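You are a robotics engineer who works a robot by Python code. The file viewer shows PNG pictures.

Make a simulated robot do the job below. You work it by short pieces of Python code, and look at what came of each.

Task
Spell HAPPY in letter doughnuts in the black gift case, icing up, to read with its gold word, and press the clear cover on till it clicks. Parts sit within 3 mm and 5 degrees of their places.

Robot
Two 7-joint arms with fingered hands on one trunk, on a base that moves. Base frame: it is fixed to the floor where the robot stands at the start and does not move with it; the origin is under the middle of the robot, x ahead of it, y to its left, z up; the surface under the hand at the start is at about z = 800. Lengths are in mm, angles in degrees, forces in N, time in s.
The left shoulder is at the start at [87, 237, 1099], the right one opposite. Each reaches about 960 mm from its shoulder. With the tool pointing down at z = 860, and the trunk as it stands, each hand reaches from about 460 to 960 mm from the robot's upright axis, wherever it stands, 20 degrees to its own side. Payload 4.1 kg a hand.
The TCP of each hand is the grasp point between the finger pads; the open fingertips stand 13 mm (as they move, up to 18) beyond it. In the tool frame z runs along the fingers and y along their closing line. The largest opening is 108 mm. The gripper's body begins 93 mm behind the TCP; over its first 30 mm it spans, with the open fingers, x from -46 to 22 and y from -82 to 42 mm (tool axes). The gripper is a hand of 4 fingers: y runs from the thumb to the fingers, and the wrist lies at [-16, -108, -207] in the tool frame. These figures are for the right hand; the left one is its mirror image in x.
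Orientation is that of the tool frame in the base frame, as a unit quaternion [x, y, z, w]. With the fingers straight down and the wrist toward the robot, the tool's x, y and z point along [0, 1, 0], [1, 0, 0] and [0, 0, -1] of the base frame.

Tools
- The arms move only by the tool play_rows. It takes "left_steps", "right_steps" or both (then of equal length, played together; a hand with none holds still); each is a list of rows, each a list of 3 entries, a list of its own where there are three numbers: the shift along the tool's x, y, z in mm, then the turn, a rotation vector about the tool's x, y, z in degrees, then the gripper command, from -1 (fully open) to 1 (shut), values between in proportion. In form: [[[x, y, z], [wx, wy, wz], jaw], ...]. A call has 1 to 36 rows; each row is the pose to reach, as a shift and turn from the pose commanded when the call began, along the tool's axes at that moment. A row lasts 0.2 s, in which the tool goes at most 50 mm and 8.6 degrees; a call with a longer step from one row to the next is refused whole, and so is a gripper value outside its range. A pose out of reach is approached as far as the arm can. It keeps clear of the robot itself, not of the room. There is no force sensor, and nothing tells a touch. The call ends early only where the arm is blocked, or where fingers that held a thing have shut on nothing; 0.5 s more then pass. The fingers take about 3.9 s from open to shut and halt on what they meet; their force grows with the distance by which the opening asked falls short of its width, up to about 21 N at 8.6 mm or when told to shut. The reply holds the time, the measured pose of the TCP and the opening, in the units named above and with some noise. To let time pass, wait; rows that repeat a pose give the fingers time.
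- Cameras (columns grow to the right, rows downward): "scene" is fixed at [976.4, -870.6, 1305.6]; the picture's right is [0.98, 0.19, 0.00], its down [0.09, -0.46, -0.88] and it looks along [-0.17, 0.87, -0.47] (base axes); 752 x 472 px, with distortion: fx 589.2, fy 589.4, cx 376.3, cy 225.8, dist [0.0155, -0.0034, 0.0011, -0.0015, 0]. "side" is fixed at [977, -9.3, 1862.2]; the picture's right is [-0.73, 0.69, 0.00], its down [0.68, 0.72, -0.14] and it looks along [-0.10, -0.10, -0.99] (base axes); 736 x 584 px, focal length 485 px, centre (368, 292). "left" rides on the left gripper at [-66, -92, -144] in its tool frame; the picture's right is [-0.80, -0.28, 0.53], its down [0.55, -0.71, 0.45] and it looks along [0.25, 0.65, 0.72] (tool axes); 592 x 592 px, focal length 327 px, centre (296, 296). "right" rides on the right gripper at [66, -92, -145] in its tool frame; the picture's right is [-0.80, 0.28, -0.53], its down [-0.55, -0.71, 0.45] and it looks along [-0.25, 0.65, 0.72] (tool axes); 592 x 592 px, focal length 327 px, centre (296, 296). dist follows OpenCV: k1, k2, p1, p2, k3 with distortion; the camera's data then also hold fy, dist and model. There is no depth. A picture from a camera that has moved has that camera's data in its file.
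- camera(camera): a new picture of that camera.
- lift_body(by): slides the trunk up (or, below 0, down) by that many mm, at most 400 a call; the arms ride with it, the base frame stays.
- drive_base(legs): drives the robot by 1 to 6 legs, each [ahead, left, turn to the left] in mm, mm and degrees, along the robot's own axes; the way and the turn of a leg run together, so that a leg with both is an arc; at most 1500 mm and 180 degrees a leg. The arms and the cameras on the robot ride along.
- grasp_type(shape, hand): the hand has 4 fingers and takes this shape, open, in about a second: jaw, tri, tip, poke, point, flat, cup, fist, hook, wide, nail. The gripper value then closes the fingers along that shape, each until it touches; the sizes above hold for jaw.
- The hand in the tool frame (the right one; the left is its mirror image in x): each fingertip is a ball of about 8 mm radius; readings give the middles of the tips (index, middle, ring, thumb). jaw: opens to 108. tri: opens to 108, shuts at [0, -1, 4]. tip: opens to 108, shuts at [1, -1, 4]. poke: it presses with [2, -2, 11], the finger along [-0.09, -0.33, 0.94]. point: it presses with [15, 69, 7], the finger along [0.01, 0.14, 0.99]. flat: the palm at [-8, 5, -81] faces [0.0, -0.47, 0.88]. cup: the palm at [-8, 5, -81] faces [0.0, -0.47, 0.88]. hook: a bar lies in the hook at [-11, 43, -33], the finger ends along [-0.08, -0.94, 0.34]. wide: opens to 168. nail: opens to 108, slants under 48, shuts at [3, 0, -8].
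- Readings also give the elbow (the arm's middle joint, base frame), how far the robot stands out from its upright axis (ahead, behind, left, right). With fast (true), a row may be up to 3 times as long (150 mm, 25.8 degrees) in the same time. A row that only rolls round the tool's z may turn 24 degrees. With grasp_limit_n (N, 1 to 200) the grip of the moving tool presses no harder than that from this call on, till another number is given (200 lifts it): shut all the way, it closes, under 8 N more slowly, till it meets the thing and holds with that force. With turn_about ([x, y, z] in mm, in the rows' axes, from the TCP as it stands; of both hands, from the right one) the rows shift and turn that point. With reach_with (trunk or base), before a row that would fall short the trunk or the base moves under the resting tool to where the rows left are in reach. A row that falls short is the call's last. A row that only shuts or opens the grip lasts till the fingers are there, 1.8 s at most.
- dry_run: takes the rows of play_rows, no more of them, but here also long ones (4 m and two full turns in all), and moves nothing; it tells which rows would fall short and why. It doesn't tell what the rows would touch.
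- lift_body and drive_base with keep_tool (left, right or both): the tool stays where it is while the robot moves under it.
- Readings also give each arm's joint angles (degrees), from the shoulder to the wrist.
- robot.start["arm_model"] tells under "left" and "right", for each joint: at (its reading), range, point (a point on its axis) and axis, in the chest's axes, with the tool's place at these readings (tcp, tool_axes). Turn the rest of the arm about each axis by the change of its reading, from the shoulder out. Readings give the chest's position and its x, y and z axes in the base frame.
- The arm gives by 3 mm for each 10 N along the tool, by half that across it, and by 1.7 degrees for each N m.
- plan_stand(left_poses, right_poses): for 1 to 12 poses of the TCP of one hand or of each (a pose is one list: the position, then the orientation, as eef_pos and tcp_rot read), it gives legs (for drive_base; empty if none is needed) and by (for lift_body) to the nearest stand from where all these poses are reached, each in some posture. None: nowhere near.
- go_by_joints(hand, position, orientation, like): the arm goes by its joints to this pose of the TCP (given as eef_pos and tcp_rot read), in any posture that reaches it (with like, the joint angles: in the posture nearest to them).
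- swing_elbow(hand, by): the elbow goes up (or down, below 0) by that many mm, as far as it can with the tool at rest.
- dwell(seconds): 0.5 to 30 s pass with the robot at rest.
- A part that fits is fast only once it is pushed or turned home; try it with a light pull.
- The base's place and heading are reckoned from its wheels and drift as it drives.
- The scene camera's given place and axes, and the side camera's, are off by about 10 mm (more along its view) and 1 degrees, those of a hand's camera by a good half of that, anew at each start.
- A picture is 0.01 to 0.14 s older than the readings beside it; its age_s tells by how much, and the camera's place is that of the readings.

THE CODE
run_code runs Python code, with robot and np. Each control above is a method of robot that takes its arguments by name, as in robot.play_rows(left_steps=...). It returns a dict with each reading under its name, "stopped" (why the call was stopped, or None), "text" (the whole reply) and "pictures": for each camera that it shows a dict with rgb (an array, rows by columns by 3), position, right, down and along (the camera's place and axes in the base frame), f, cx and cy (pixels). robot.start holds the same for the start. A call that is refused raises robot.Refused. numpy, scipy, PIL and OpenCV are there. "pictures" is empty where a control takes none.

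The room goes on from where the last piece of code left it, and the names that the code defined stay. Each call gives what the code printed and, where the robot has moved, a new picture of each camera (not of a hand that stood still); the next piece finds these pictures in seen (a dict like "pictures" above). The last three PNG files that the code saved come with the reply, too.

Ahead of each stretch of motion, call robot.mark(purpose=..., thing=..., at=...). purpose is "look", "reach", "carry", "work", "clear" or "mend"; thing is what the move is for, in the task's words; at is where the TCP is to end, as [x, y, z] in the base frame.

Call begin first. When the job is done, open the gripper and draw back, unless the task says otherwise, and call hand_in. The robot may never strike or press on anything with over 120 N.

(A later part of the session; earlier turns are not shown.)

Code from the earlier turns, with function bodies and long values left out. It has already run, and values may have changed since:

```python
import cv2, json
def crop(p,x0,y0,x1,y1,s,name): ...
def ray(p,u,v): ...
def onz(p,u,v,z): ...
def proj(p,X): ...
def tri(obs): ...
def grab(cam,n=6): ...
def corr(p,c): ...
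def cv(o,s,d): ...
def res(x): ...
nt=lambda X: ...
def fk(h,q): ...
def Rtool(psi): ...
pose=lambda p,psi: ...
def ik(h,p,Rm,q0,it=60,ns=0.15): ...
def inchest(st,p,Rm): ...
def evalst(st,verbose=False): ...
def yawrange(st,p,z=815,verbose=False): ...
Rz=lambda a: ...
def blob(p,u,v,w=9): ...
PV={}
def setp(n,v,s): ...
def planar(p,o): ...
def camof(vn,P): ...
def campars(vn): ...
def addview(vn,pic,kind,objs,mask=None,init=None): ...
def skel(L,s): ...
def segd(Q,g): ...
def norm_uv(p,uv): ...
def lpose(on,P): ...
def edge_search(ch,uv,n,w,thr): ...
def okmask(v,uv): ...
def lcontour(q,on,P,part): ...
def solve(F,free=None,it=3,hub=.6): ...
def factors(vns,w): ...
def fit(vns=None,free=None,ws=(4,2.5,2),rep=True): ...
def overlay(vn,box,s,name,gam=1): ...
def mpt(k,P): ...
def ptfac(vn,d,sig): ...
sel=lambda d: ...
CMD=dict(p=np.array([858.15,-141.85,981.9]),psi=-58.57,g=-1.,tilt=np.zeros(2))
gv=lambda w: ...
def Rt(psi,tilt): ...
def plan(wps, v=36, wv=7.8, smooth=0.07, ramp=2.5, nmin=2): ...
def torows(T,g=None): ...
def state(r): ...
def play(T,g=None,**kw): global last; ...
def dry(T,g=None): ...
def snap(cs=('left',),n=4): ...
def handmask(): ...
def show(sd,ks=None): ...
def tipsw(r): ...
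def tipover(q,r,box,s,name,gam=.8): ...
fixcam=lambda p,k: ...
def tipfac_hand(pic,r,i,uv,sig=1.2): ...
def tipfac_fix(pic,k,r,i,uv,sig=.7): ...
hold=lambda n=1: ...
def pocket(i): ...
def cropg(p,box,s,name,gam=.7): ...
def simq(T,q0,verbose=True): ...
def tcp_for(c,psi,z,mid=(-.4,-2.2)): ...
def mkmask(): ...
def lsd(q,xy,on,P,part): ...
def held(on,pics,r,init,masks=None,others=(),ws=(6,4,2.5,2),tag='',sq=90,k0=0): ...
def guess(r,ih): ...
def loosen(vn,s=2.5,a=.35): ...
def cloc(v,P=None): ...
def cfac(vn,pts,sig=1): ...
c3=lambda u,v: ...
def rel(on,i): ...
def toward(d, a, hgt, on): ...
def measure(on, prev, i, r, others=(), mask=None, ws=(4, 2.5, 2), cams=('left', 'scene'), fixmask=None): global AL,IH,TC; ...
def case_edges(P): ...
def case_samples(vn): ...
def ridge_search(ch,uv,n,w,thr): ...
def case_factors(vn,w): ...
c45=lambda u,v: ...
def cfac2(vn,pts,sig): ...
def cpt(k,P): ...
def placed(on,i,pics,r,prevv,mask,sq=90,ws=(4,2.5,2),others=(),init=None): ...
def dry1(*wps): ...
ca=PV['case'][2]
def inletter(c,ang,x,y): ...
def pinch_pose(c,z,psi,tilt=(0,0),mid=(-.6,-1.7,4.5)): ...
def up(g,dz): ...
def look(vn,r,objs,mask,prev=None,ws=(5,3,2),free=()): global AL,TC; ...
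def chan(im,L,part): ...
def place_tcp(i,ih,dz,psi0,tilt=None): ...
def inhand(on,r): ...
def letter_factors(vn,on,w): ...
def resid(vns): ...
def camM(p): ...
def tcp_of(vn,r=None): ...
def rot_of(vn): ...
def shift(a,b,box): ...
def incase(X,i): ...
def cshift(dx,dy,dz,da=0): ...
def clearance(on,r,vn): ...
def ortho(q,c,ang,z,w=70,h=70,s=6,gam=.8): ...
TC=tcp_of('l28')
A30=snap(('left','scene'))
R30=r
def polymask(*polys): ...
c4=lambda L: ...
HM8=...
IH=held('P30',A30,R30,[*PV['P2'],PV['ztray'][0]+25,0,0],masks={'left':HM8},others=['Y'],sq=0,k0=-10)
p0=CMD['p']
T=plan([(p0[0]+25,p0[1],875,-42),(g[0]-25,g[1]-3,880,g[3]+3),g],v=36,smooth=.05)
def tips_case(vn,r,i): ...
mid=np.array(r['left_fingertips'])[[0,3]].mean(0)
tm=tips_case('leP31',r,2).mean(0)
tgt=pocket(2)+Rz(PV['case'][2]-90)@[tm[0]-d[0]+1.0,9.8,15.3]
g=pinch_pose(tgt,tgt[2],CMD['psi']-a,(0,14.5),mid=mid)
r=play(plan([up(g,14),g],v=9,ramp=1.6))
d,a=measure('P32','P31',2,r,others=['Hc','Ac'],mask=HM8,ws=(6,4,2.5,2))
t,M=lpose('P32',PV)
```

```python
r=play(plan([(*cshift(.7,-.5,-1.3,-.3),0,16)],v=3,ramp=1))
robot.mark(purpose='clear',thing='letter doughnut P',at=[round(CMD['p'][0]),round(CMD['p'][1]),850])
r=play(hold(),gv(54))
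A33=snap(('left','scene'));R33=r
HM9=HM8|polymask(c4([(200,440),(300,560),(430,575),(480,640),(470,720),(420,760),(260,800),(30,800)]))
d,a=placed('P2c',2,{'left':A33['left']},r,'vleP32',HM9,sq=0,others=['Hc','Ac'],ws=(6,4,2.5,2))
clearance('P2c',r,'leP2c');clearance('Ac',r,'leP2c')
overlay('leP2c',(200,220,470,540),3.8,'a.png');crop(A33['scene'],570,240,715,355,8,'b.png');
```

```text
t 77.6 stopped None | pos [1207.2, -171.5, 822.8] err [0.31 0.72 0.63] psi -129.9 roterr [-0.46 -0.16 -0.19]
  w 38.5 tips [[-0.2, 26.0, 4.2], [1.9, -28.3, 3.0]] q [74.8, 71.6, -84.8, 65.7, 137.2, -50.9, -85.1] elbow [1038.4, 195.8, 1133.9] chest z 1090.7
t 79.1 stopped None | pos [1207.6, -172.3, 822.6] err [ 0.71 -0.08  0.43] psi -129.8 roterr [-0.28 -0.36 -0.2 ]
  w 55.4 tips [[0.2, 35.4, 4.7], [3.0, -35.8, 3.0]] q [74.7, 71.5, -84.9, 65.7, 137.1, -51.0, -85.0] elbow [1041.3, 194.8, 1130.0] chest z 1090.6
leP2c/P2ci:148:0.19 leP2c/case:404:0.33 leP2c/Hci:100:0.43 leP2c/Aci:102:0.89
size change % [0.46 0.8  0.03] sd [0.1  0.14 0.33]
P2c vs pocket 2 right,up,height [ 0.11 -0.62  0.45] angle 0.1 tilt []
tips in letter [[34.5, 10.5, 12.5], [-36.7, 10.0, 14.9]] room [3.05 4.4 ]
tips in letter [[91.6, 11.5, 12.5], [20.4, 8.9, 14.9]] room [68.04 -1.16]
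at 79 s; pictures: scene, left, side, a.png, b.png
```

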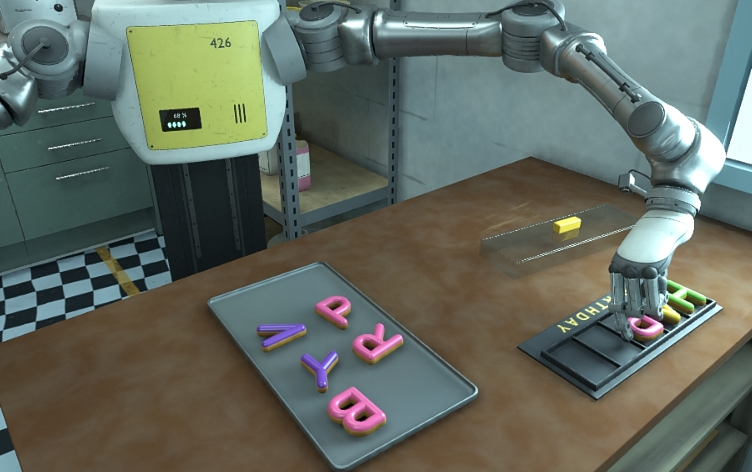

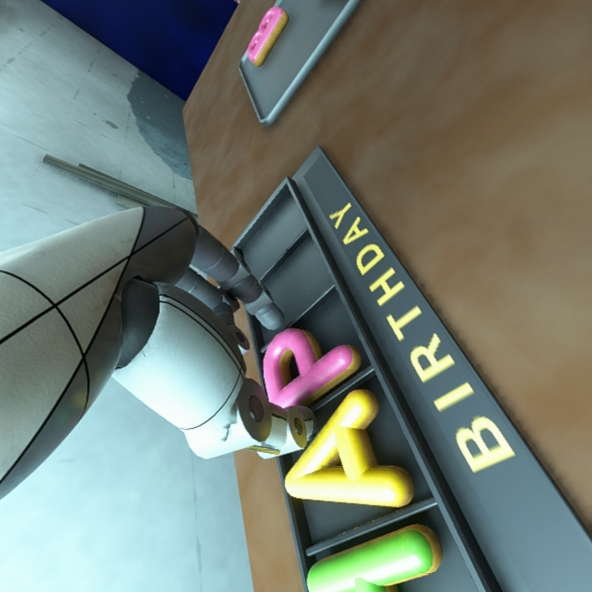

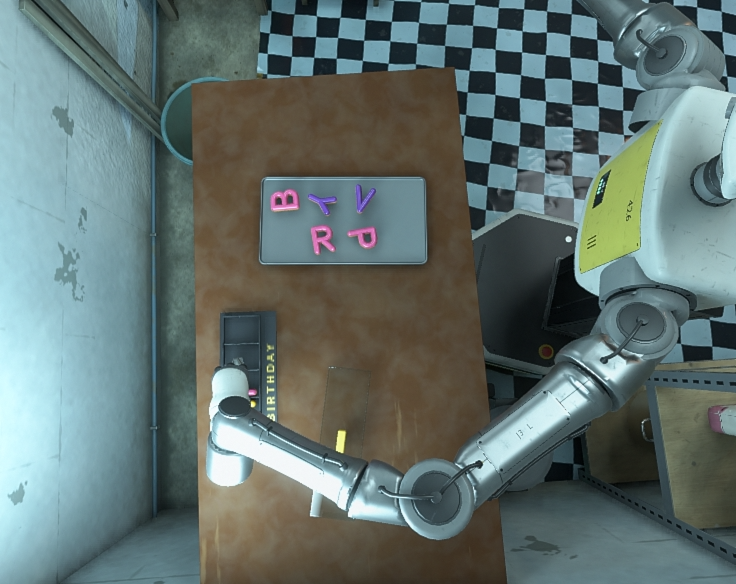

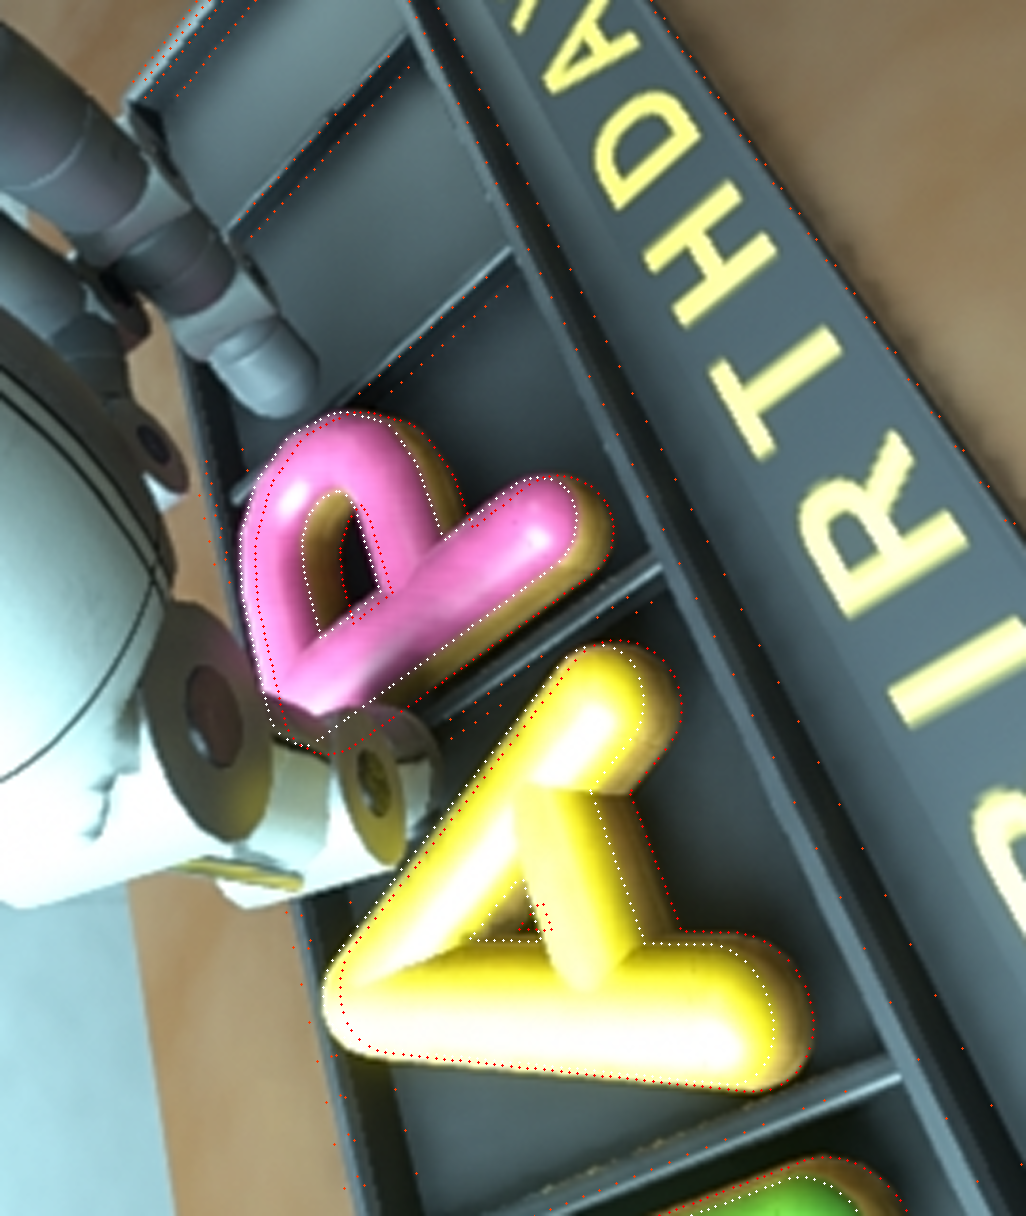

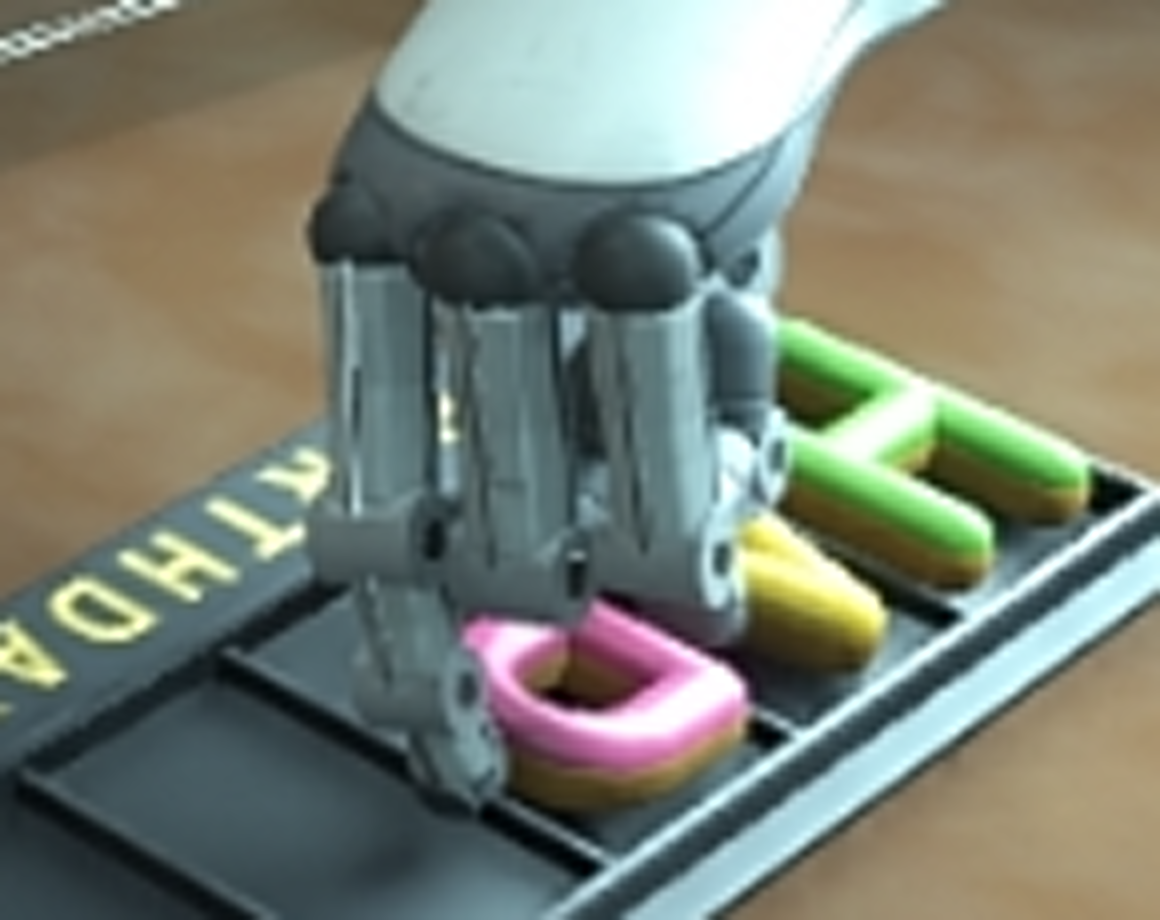

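```python
T=np.array([[*cshift(x,0,z),0,16] for x,z in[(1.3,1.5),(1.8,7),(1.8,17),(1.8,25)]])
r=play(T)
A34=snap(('left','scene'));R34=r
d,a=placed('P2c',2,{'left':A34['left']},r,'vleP32',HM9,sq=0,others=['Hc','Ac'],ws=(6,4,2.5,2))
for k in('Hc','Ac','P2c'): setp('q'+k,[0,0,0],[.5,.5,.3])
fit(['leP2c'],['vleP2c','Hc','Ac','P2c'],ws=(3,2,2))
for i,k in enumerate(['Hc','Ac','P2c']): rel(k,i)
overlay('leP2c',(200,220,500,592),3.3,'a.png');
```

```text
t 80.3 stopped None | pos [1205.7, -172.7, 845.2] err [ 0.01  0.86 -1.97] psi -129.8 roterr [-0.28 -0.36 -0.2 ]
  w 54.9 tips [[0.2, 35.4, 4.7], [3.0, -35.8, 3.0]] q [76.7, 72.8, -84.5, 67.2, 136.0, -52.3, -82.6] elbow [1039.3, 200.1, 1145.6] chest z 1090.6
leP2c/P2ci:176:0.22 leP2c/case:473:0.31 leP2c/Hci:112:0.45 leP2c/Aci:123:0.81
size change % [1.57 1.   0.5 ] sd [0.09 0.12 0.27]
P2c vs pocket 2 right,up,height [ 0.08 -0.55  0.45] angle 0.3 tilt []
leP2c/P2ci:173:0.26 leP2c/case:464:0.21 leP2c/Hci:110:0.30 leP2c/Aci:123:0.28
Hc vs pocket 0 right,up,height [0.62 0.69 0.45] angle 0.1 tilt []
Ac vs pocket 1 right,up,height [-1.11  0.59  0.45] angle -1.7 tilt []
P2c vs pocket 2 right,up,height [-0.23 -0.95  0.45] angle -0.1 tilt []
at 80 s; pictures: scene, left, side, a.png
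```

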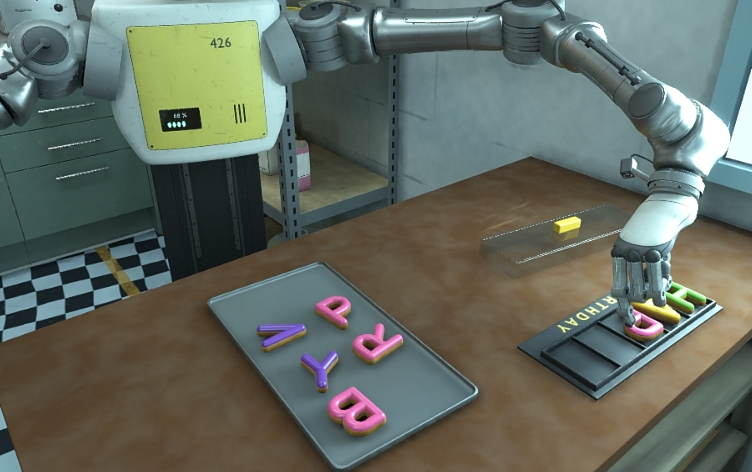

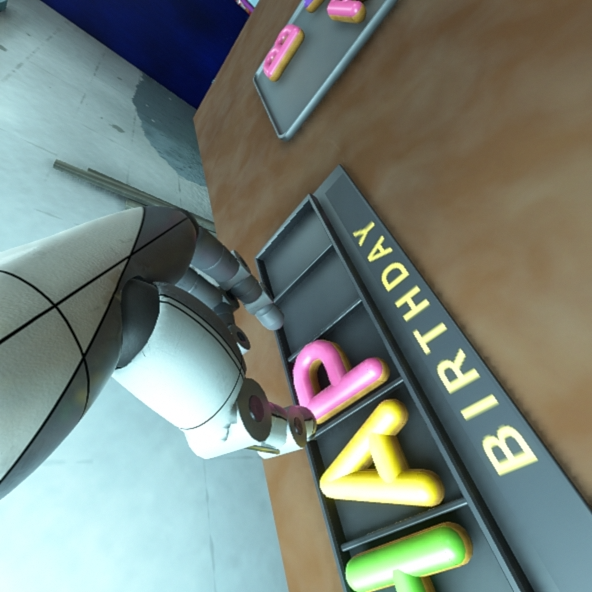

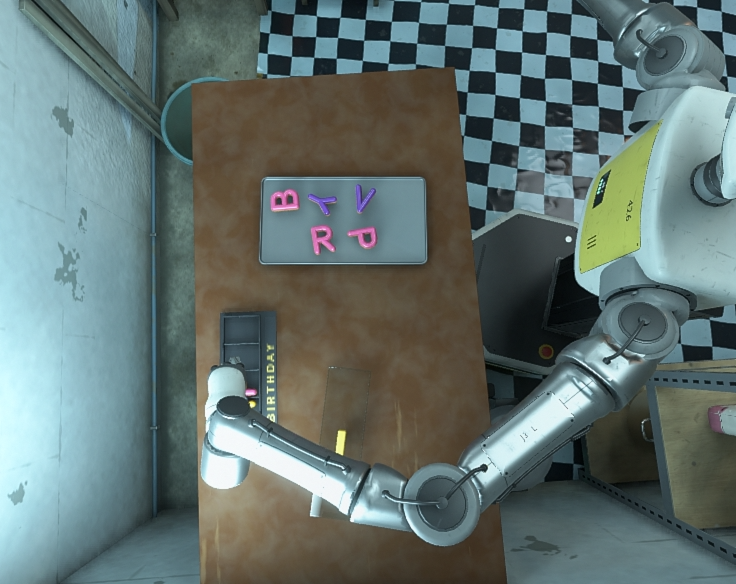

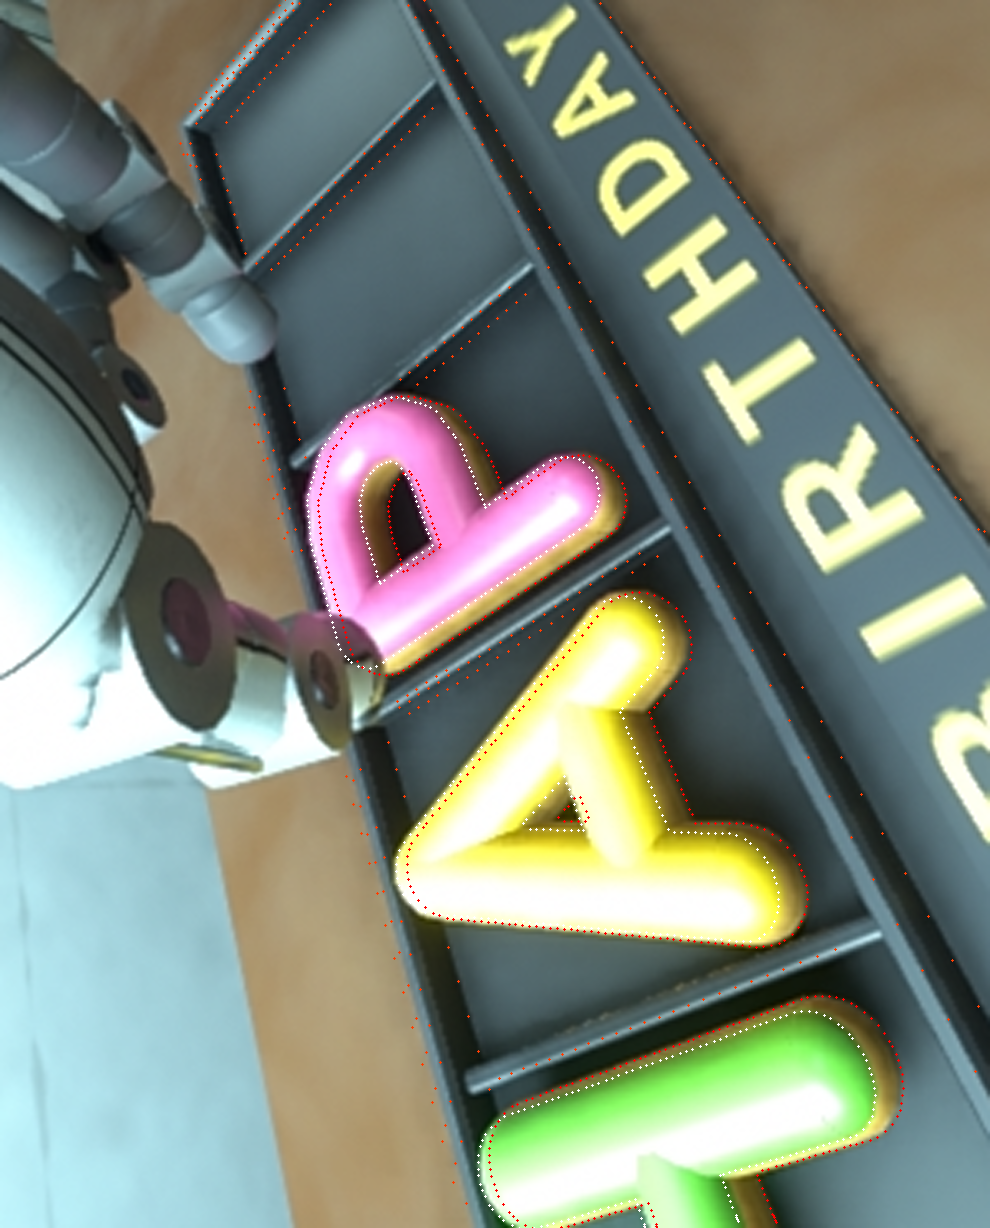

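```python
CMD['p']=tcp_of('leP2c');p0=CMD['p'];print(p0)
P_=PV['P1'];g=pinch_pose(inletter(P_,P_[2],1,10.5),PV['ztray'][0]+8.7,P_[2]-360+2,(0,0),mid=(1.1,-.2,3.8))
robot.mark(purpose='reach',thing='letter doughnut P',at=[round(v) for v in g[:3]])
T=plan([(p0[0]-30,p0[1]-3,878,-134,0,15),(g[0]+35,g[1],882,g[3]+6,0,0),up(g,32)],v=38,smooth=.05);print(len(T));dry(np.vstack([T,g]))
r=play(T,gv(49))
look('l35',r,['P1','Y'],HM9);R35=r
overlay('l35',(0,200,492,592),2.4,'a.png');
```

```text
[1205.07 -173.15  846.38]
14
every row is in reach
left fingertips at the last pose, as now bent (base frame): [[762.0, -188.0, 815.0], [790.0, -216.0, 870.0], [784.0, -234.0, 879.0], [819.0, -228.0, 816.0]]
t 84.2 stopped None | pos [791.3, -207.6, 852.3] err [ 0.19 -2.19  2.41] psi 148.5 roterr [ 0.1   0.06 -0.42]
  w 49.1 tips [[0.2, 31.7, 2.9], [2.3, -32.0, 3.4]] q [88.9, 48.5, -84.8, 96.7, 134.3, -80.0, -95.1] elbow [976.2, 36.6, 1159.2] chest z 1091.3
l35/P1i:145:0.20 l35/Yi:149:0.11
tcp fit [ 792.62 -208.5   851.65] fit-reading [ 1.32 -0.9  -0.65] sd [0.6  0.53 0.4  0.15 0.16 0.06]
at 84 s; pictures: scene, left, side, a.png
```

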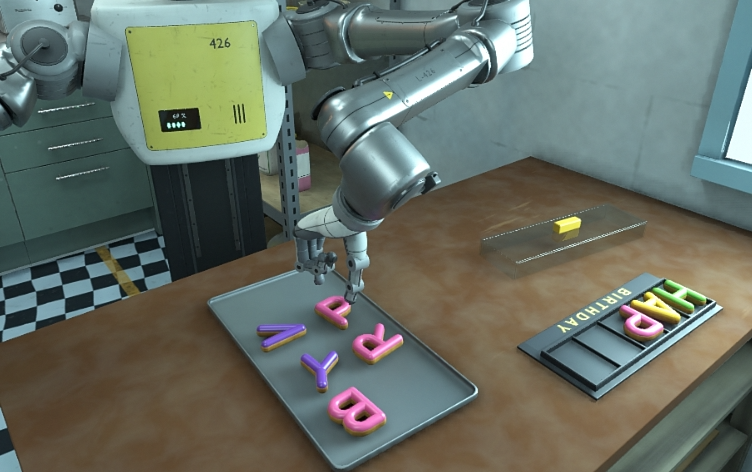

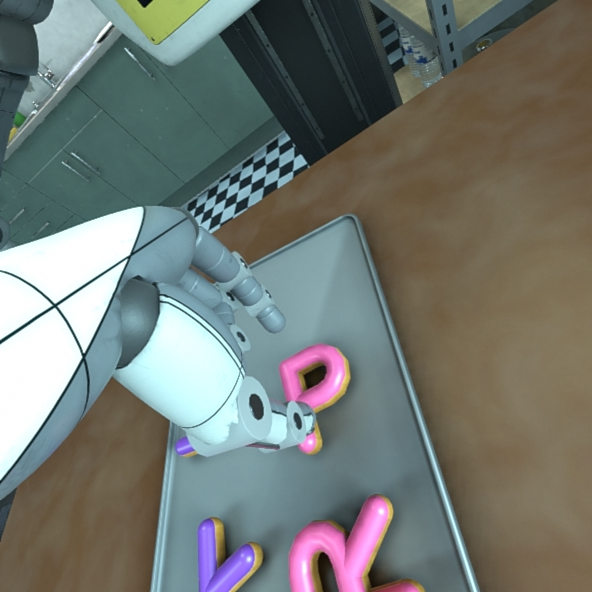

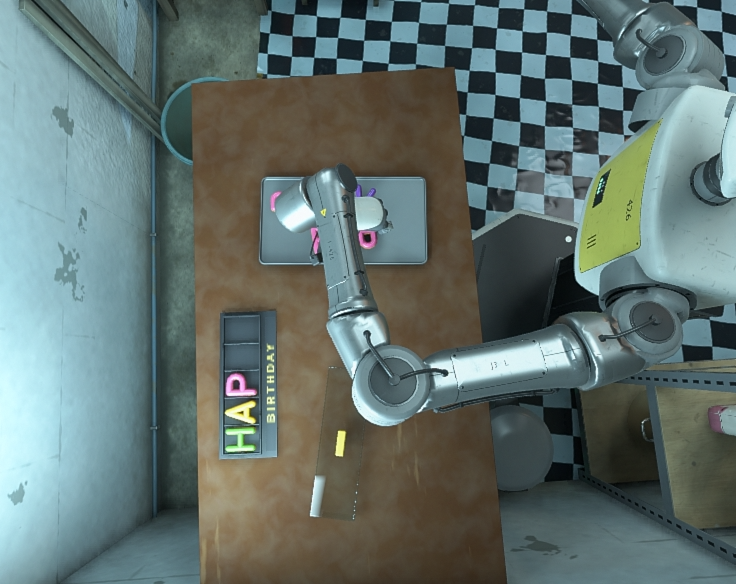

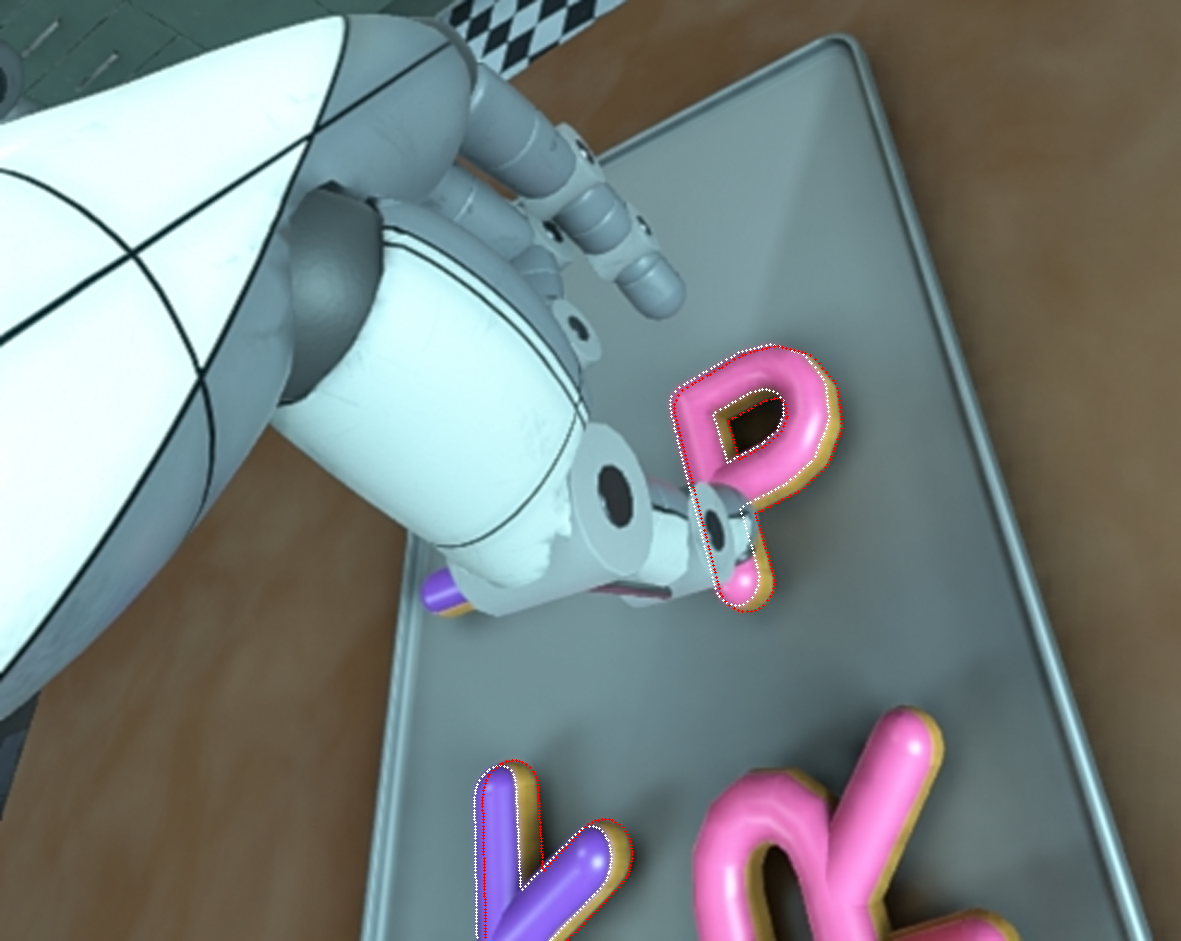

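```python
CMD['p']=TC.copy();CMD['psi']+=.35
g=pinch_pose(inletter(P_,P_[2],1.3,10.4),PV['ztray'][0]+9.2,P_[2]-360+1.8,(0,0),mid=(1.2,-.15,3.2))
r=play(plan([up(g,19),g],v=10,ramp=1.8))
look('l36',r,['P1','Y'],HM9);R36=r;clearance('P1',r,'l36')
overlay('l36',(200,260,420,480),4,'a.png');
```

```text
t 85.6 stopped None | pos [790.6, -202.5, 817.1] err [-0.86  2.66 -0.69] psi 147.9 roterr [-0.1  -0.06 -0.01]
  w 49.1 tips [[0.2, 31.7, 2.9], [2.3, -32.0, 3.4]] q [86.8, 47.4, -86.8, 96.9, 132.3, -77.6, -96.6] elbow [979.6, 33.6, 1143.7] chest z 1089.4
l36/P1i:99:0.27 l36/Yi:128:0.16
tcp fit [ 791.69 -204.11  817.37] fit-reading [ 1.09 -1.61  0.27] sd [0.48 0.5  0.41 0.16 0.15 0.05]
tips in letter [[2.3, 42.7, 9.1], [2.3, -21.1, 8.6]] room [3.33 2.65]
at 86 s; pictures: scene, left, side, a.png
```

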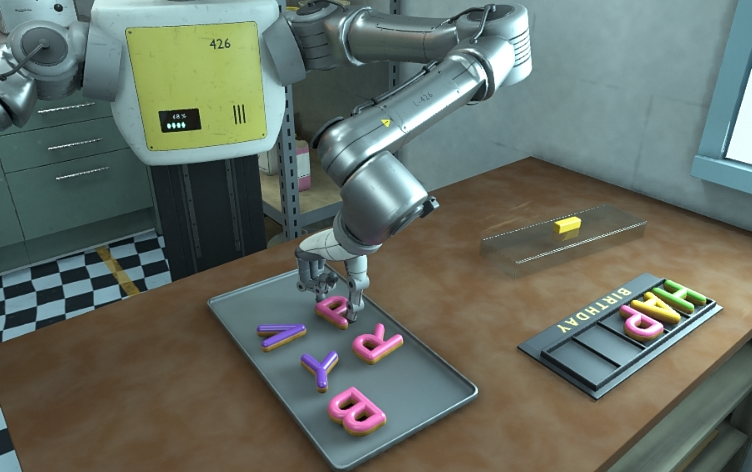

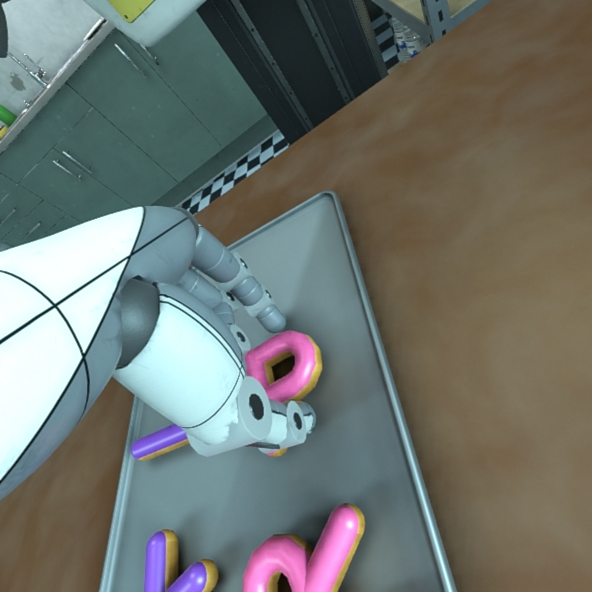

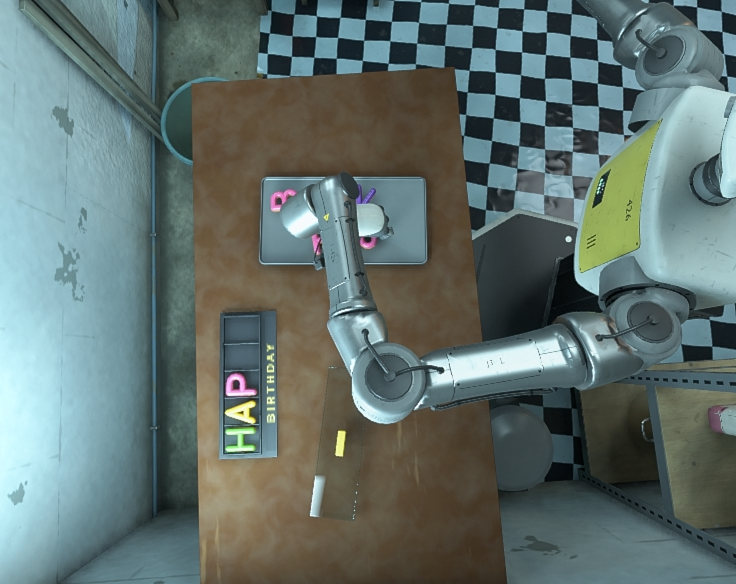

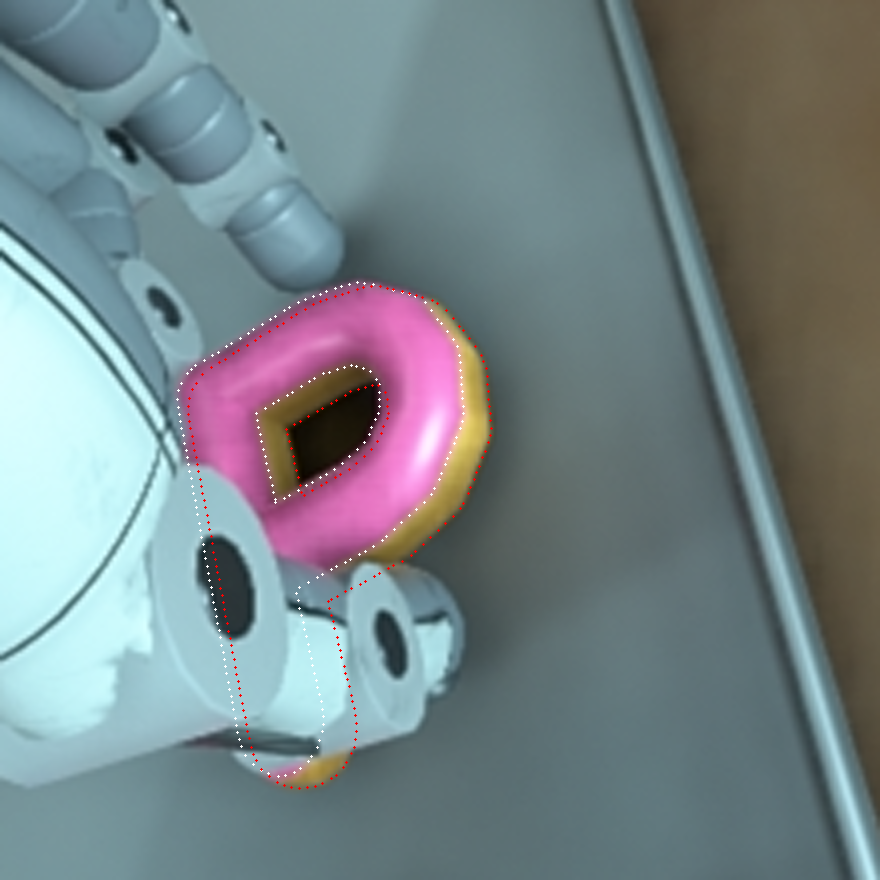

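```python
T=hold(2);T[:,:3]+=Rz(P_[2]-90)@[-1.5,0,0.3]
r=play(T,[gv(49),1.0],grasp_limit_n=3)
gp=pinch_pose(inletter(pocket(3),ca,1,10),820,ca,(0,0))
robot.mark(purpose='carry',thing='letter doughnut P',at=[round(v) for v in gp[:3]])
r=play(plan([(*CMD['p'][:2],843)],v=8,ramp=1.5))
A37=snap(('left','scene'));R37=r
IH=held('P37',A37,R37,[*PV['P1'],PV['ztray'][0]+25,0,0],masks={'left':HM8},others=['Y'],sq=90,k0=-9)
overlay('leP37',(200,260,420,480),4,'a.png');overlay('scP37',(280,250,390,340),8,'b.png');
```

```text
t 87.1 stopped None | pos [788.3, -205.2, 817.5] err [-2.32  1.2  -0.59] psi 147.9 roterr [-0.1  -0.06 -0.01]
  w 39.8 tips [[1.0, 26.3, 3.6], [1.8, -27.6, 3.0]] q [86.9, 47.2, -86.7, 96.6, 132.3, -77.7, -96.6] elbow [979.0, 29.0, 1141.7] chest z 1089.5
t 88.5 stopped None | pos [789.2, -203.9, 841.9] err [-1.42  2.5  -1.1 ] psi 147.9 roterr [ 0.    0.   -0.01]
  w 39.0 tips [[-0.4, 25.0, 4.9], [2.4, -27.5, 2.9]] q [88.3, 48.2, -85.1, 97.1, 133.6, -79.5, -95.4] elbow [979.5, 36.9, 1153.2] chest z 1089.5
leP37/P37i:104:0.29 leP37/Yi:139:0.17 scP37/P37i:103:0.11
P37 [ 798.36 -212.8   146.56  830.5     0.59   -1.79] [0.3  0.28 0.63 0.31 0.67 0.58] squeeze % [-8.08 -0.02 -1.22] 
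 tcp [ 791.1  -206.23  842.18] in tool: bottom centre [ 1.71 -9.64 11.68] up [ 0.03 -0.01 -1.  ] ydir [-0.02  1.   -0.01]
at 89 s; pictures: scene, left, side, a.png, b.png
```

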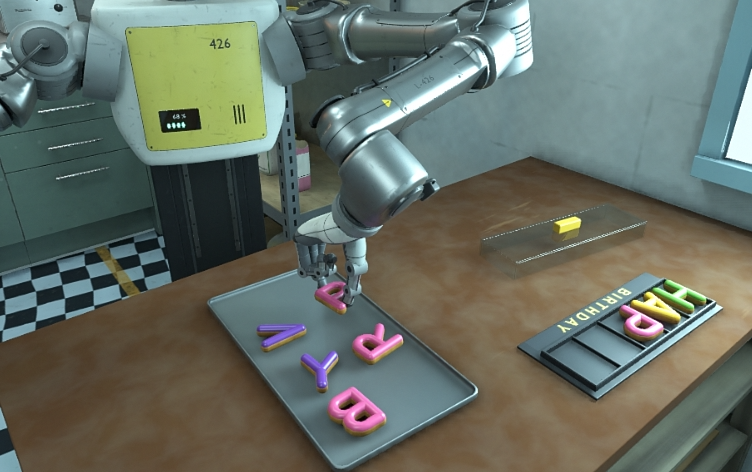

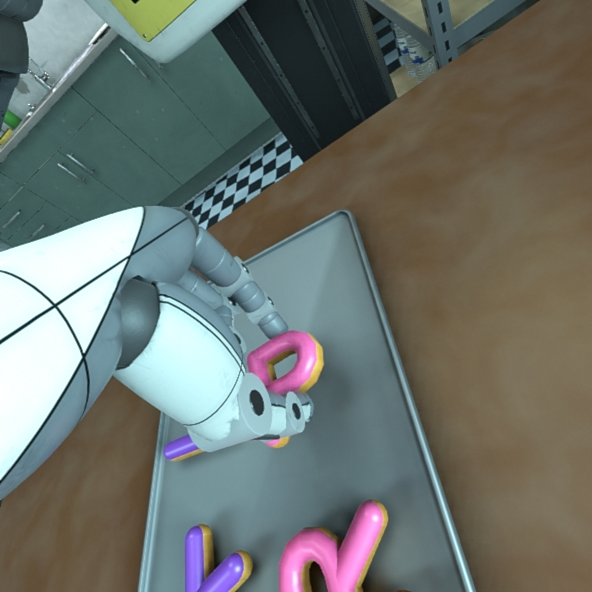

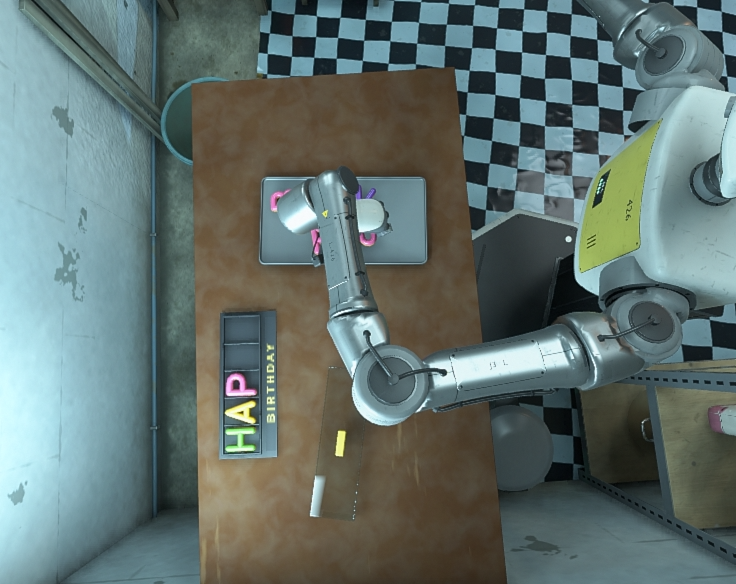

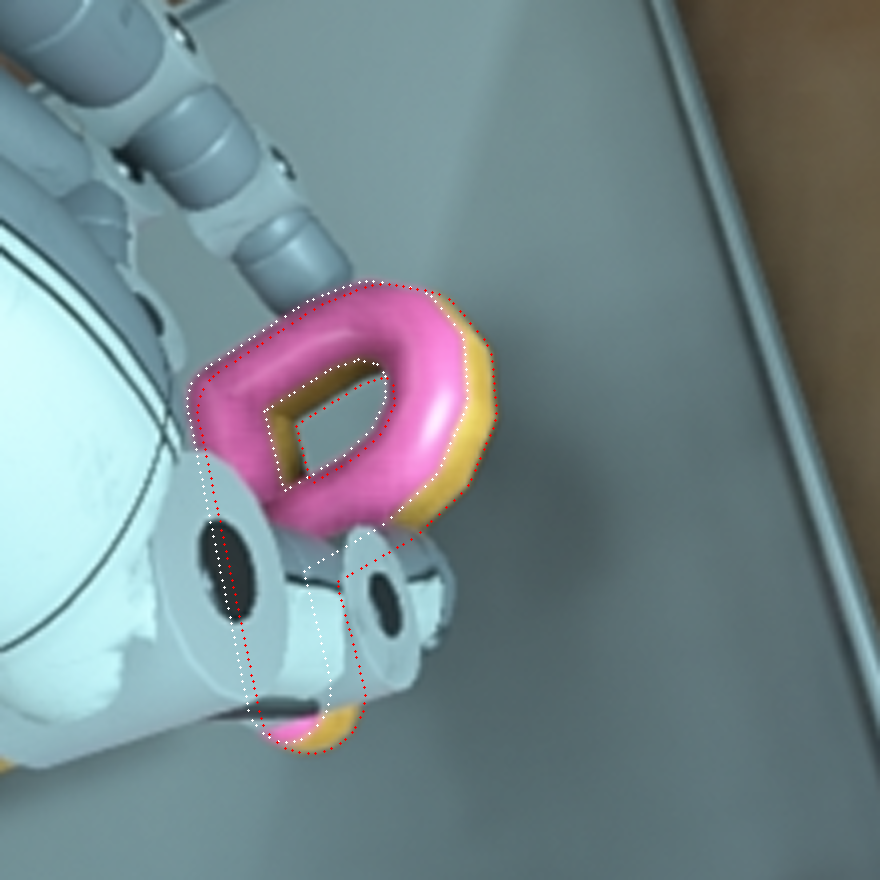

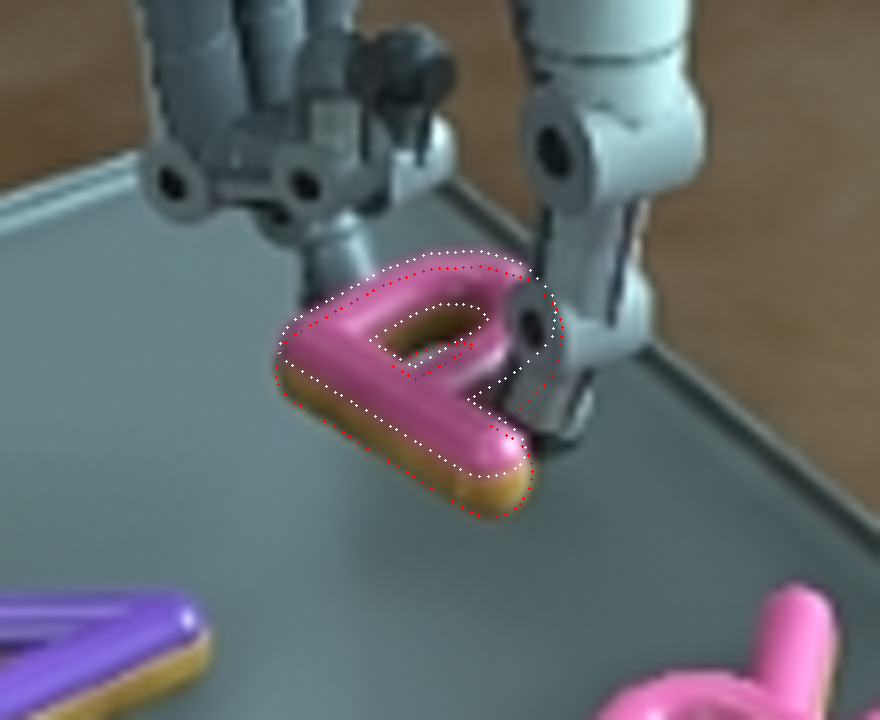

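```python
CMD['p']=tcp_of('leP37');p0=CMD['p']
g=place_tcp(3,IH,32,-42,(-7.5,1.7));print(g)
T=plan([(p0[0]+15,p0[1],868,-204,0,0),(g[0]-22,g[1]-3,875,g[3]-8,-7.5,1.7),g],v=36,smooth=.04);print(len(T));dry(np.vstack([T,up(g,-27)]))
r=play(T,1.0,grasp_limit_n=2.5)
PV['vleP37']=np.zeros(6);PV['P37'][4:]=[8,0]
d,a=measure('P38','P37',3,r,others=['P2c'],mask=HM8,ws=(6,4,2.5,2));R38=r
print(tips_case('leP38',r,3))
overlay('leP38',(170,200,520,540),3.2,'a.png');overlay('scP38',(550,250,695,375),8,'b.png');
```

```text
(np.float64(1167.998158074904), np.float64(-215.919268232001), np.float64(849.6764423130345), np.float64(-40.64891777502467), -7.5, 1.7)
25
every row is in reach
left fingertips at the last pose, as now bent (base frame): [[1185.0, -232.0, 821.0], [1163.0, -202.0, 878.0], [1171.0, -186.0, 887.0], [1148.0, -197.0, 815.0]]
t 95.5 stopped None | pos [1166.6, -215.3, 849.4] err [-1.4   0.62 -0.28] psi -41.1 roterr [-0.05 -0.14  0.32]
  w 35.6 tips [[0.2, 23.4, 3.9], [2.4, -27.5, 2.9]] q [47.1, 63.9, -47.5, 97.6, 36.6, -68.2, 63.6] elbow [1030.2, 224.1, 1008.3] chest z 1089.5
leP38/P38i:101:0.16 leP38/case:464:0.31 leP38/P2ci:56:0.43 scP38/P38i:50:0.23
tcp fit-reading [-0.83  0.23 -0.59] [ 0.21  0.07 -0.  ] in tool [ 1.97 -8.57 12.6 ] squeeze [-12.08  -0.34  -0.29] sd [0.32 0.26 0.91 0.27 0.83 0.66]
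P38 vs pocket 3 right,up,height [ 0.53 -1.03 30.35] angle -1.2 tilt [10.04 -0.17]
[[  2.08  29.57  43.19]
 [  0.64 -21.04  37.41]]
at 96 s; pictures: scene, left, side, a.png, b.png
```

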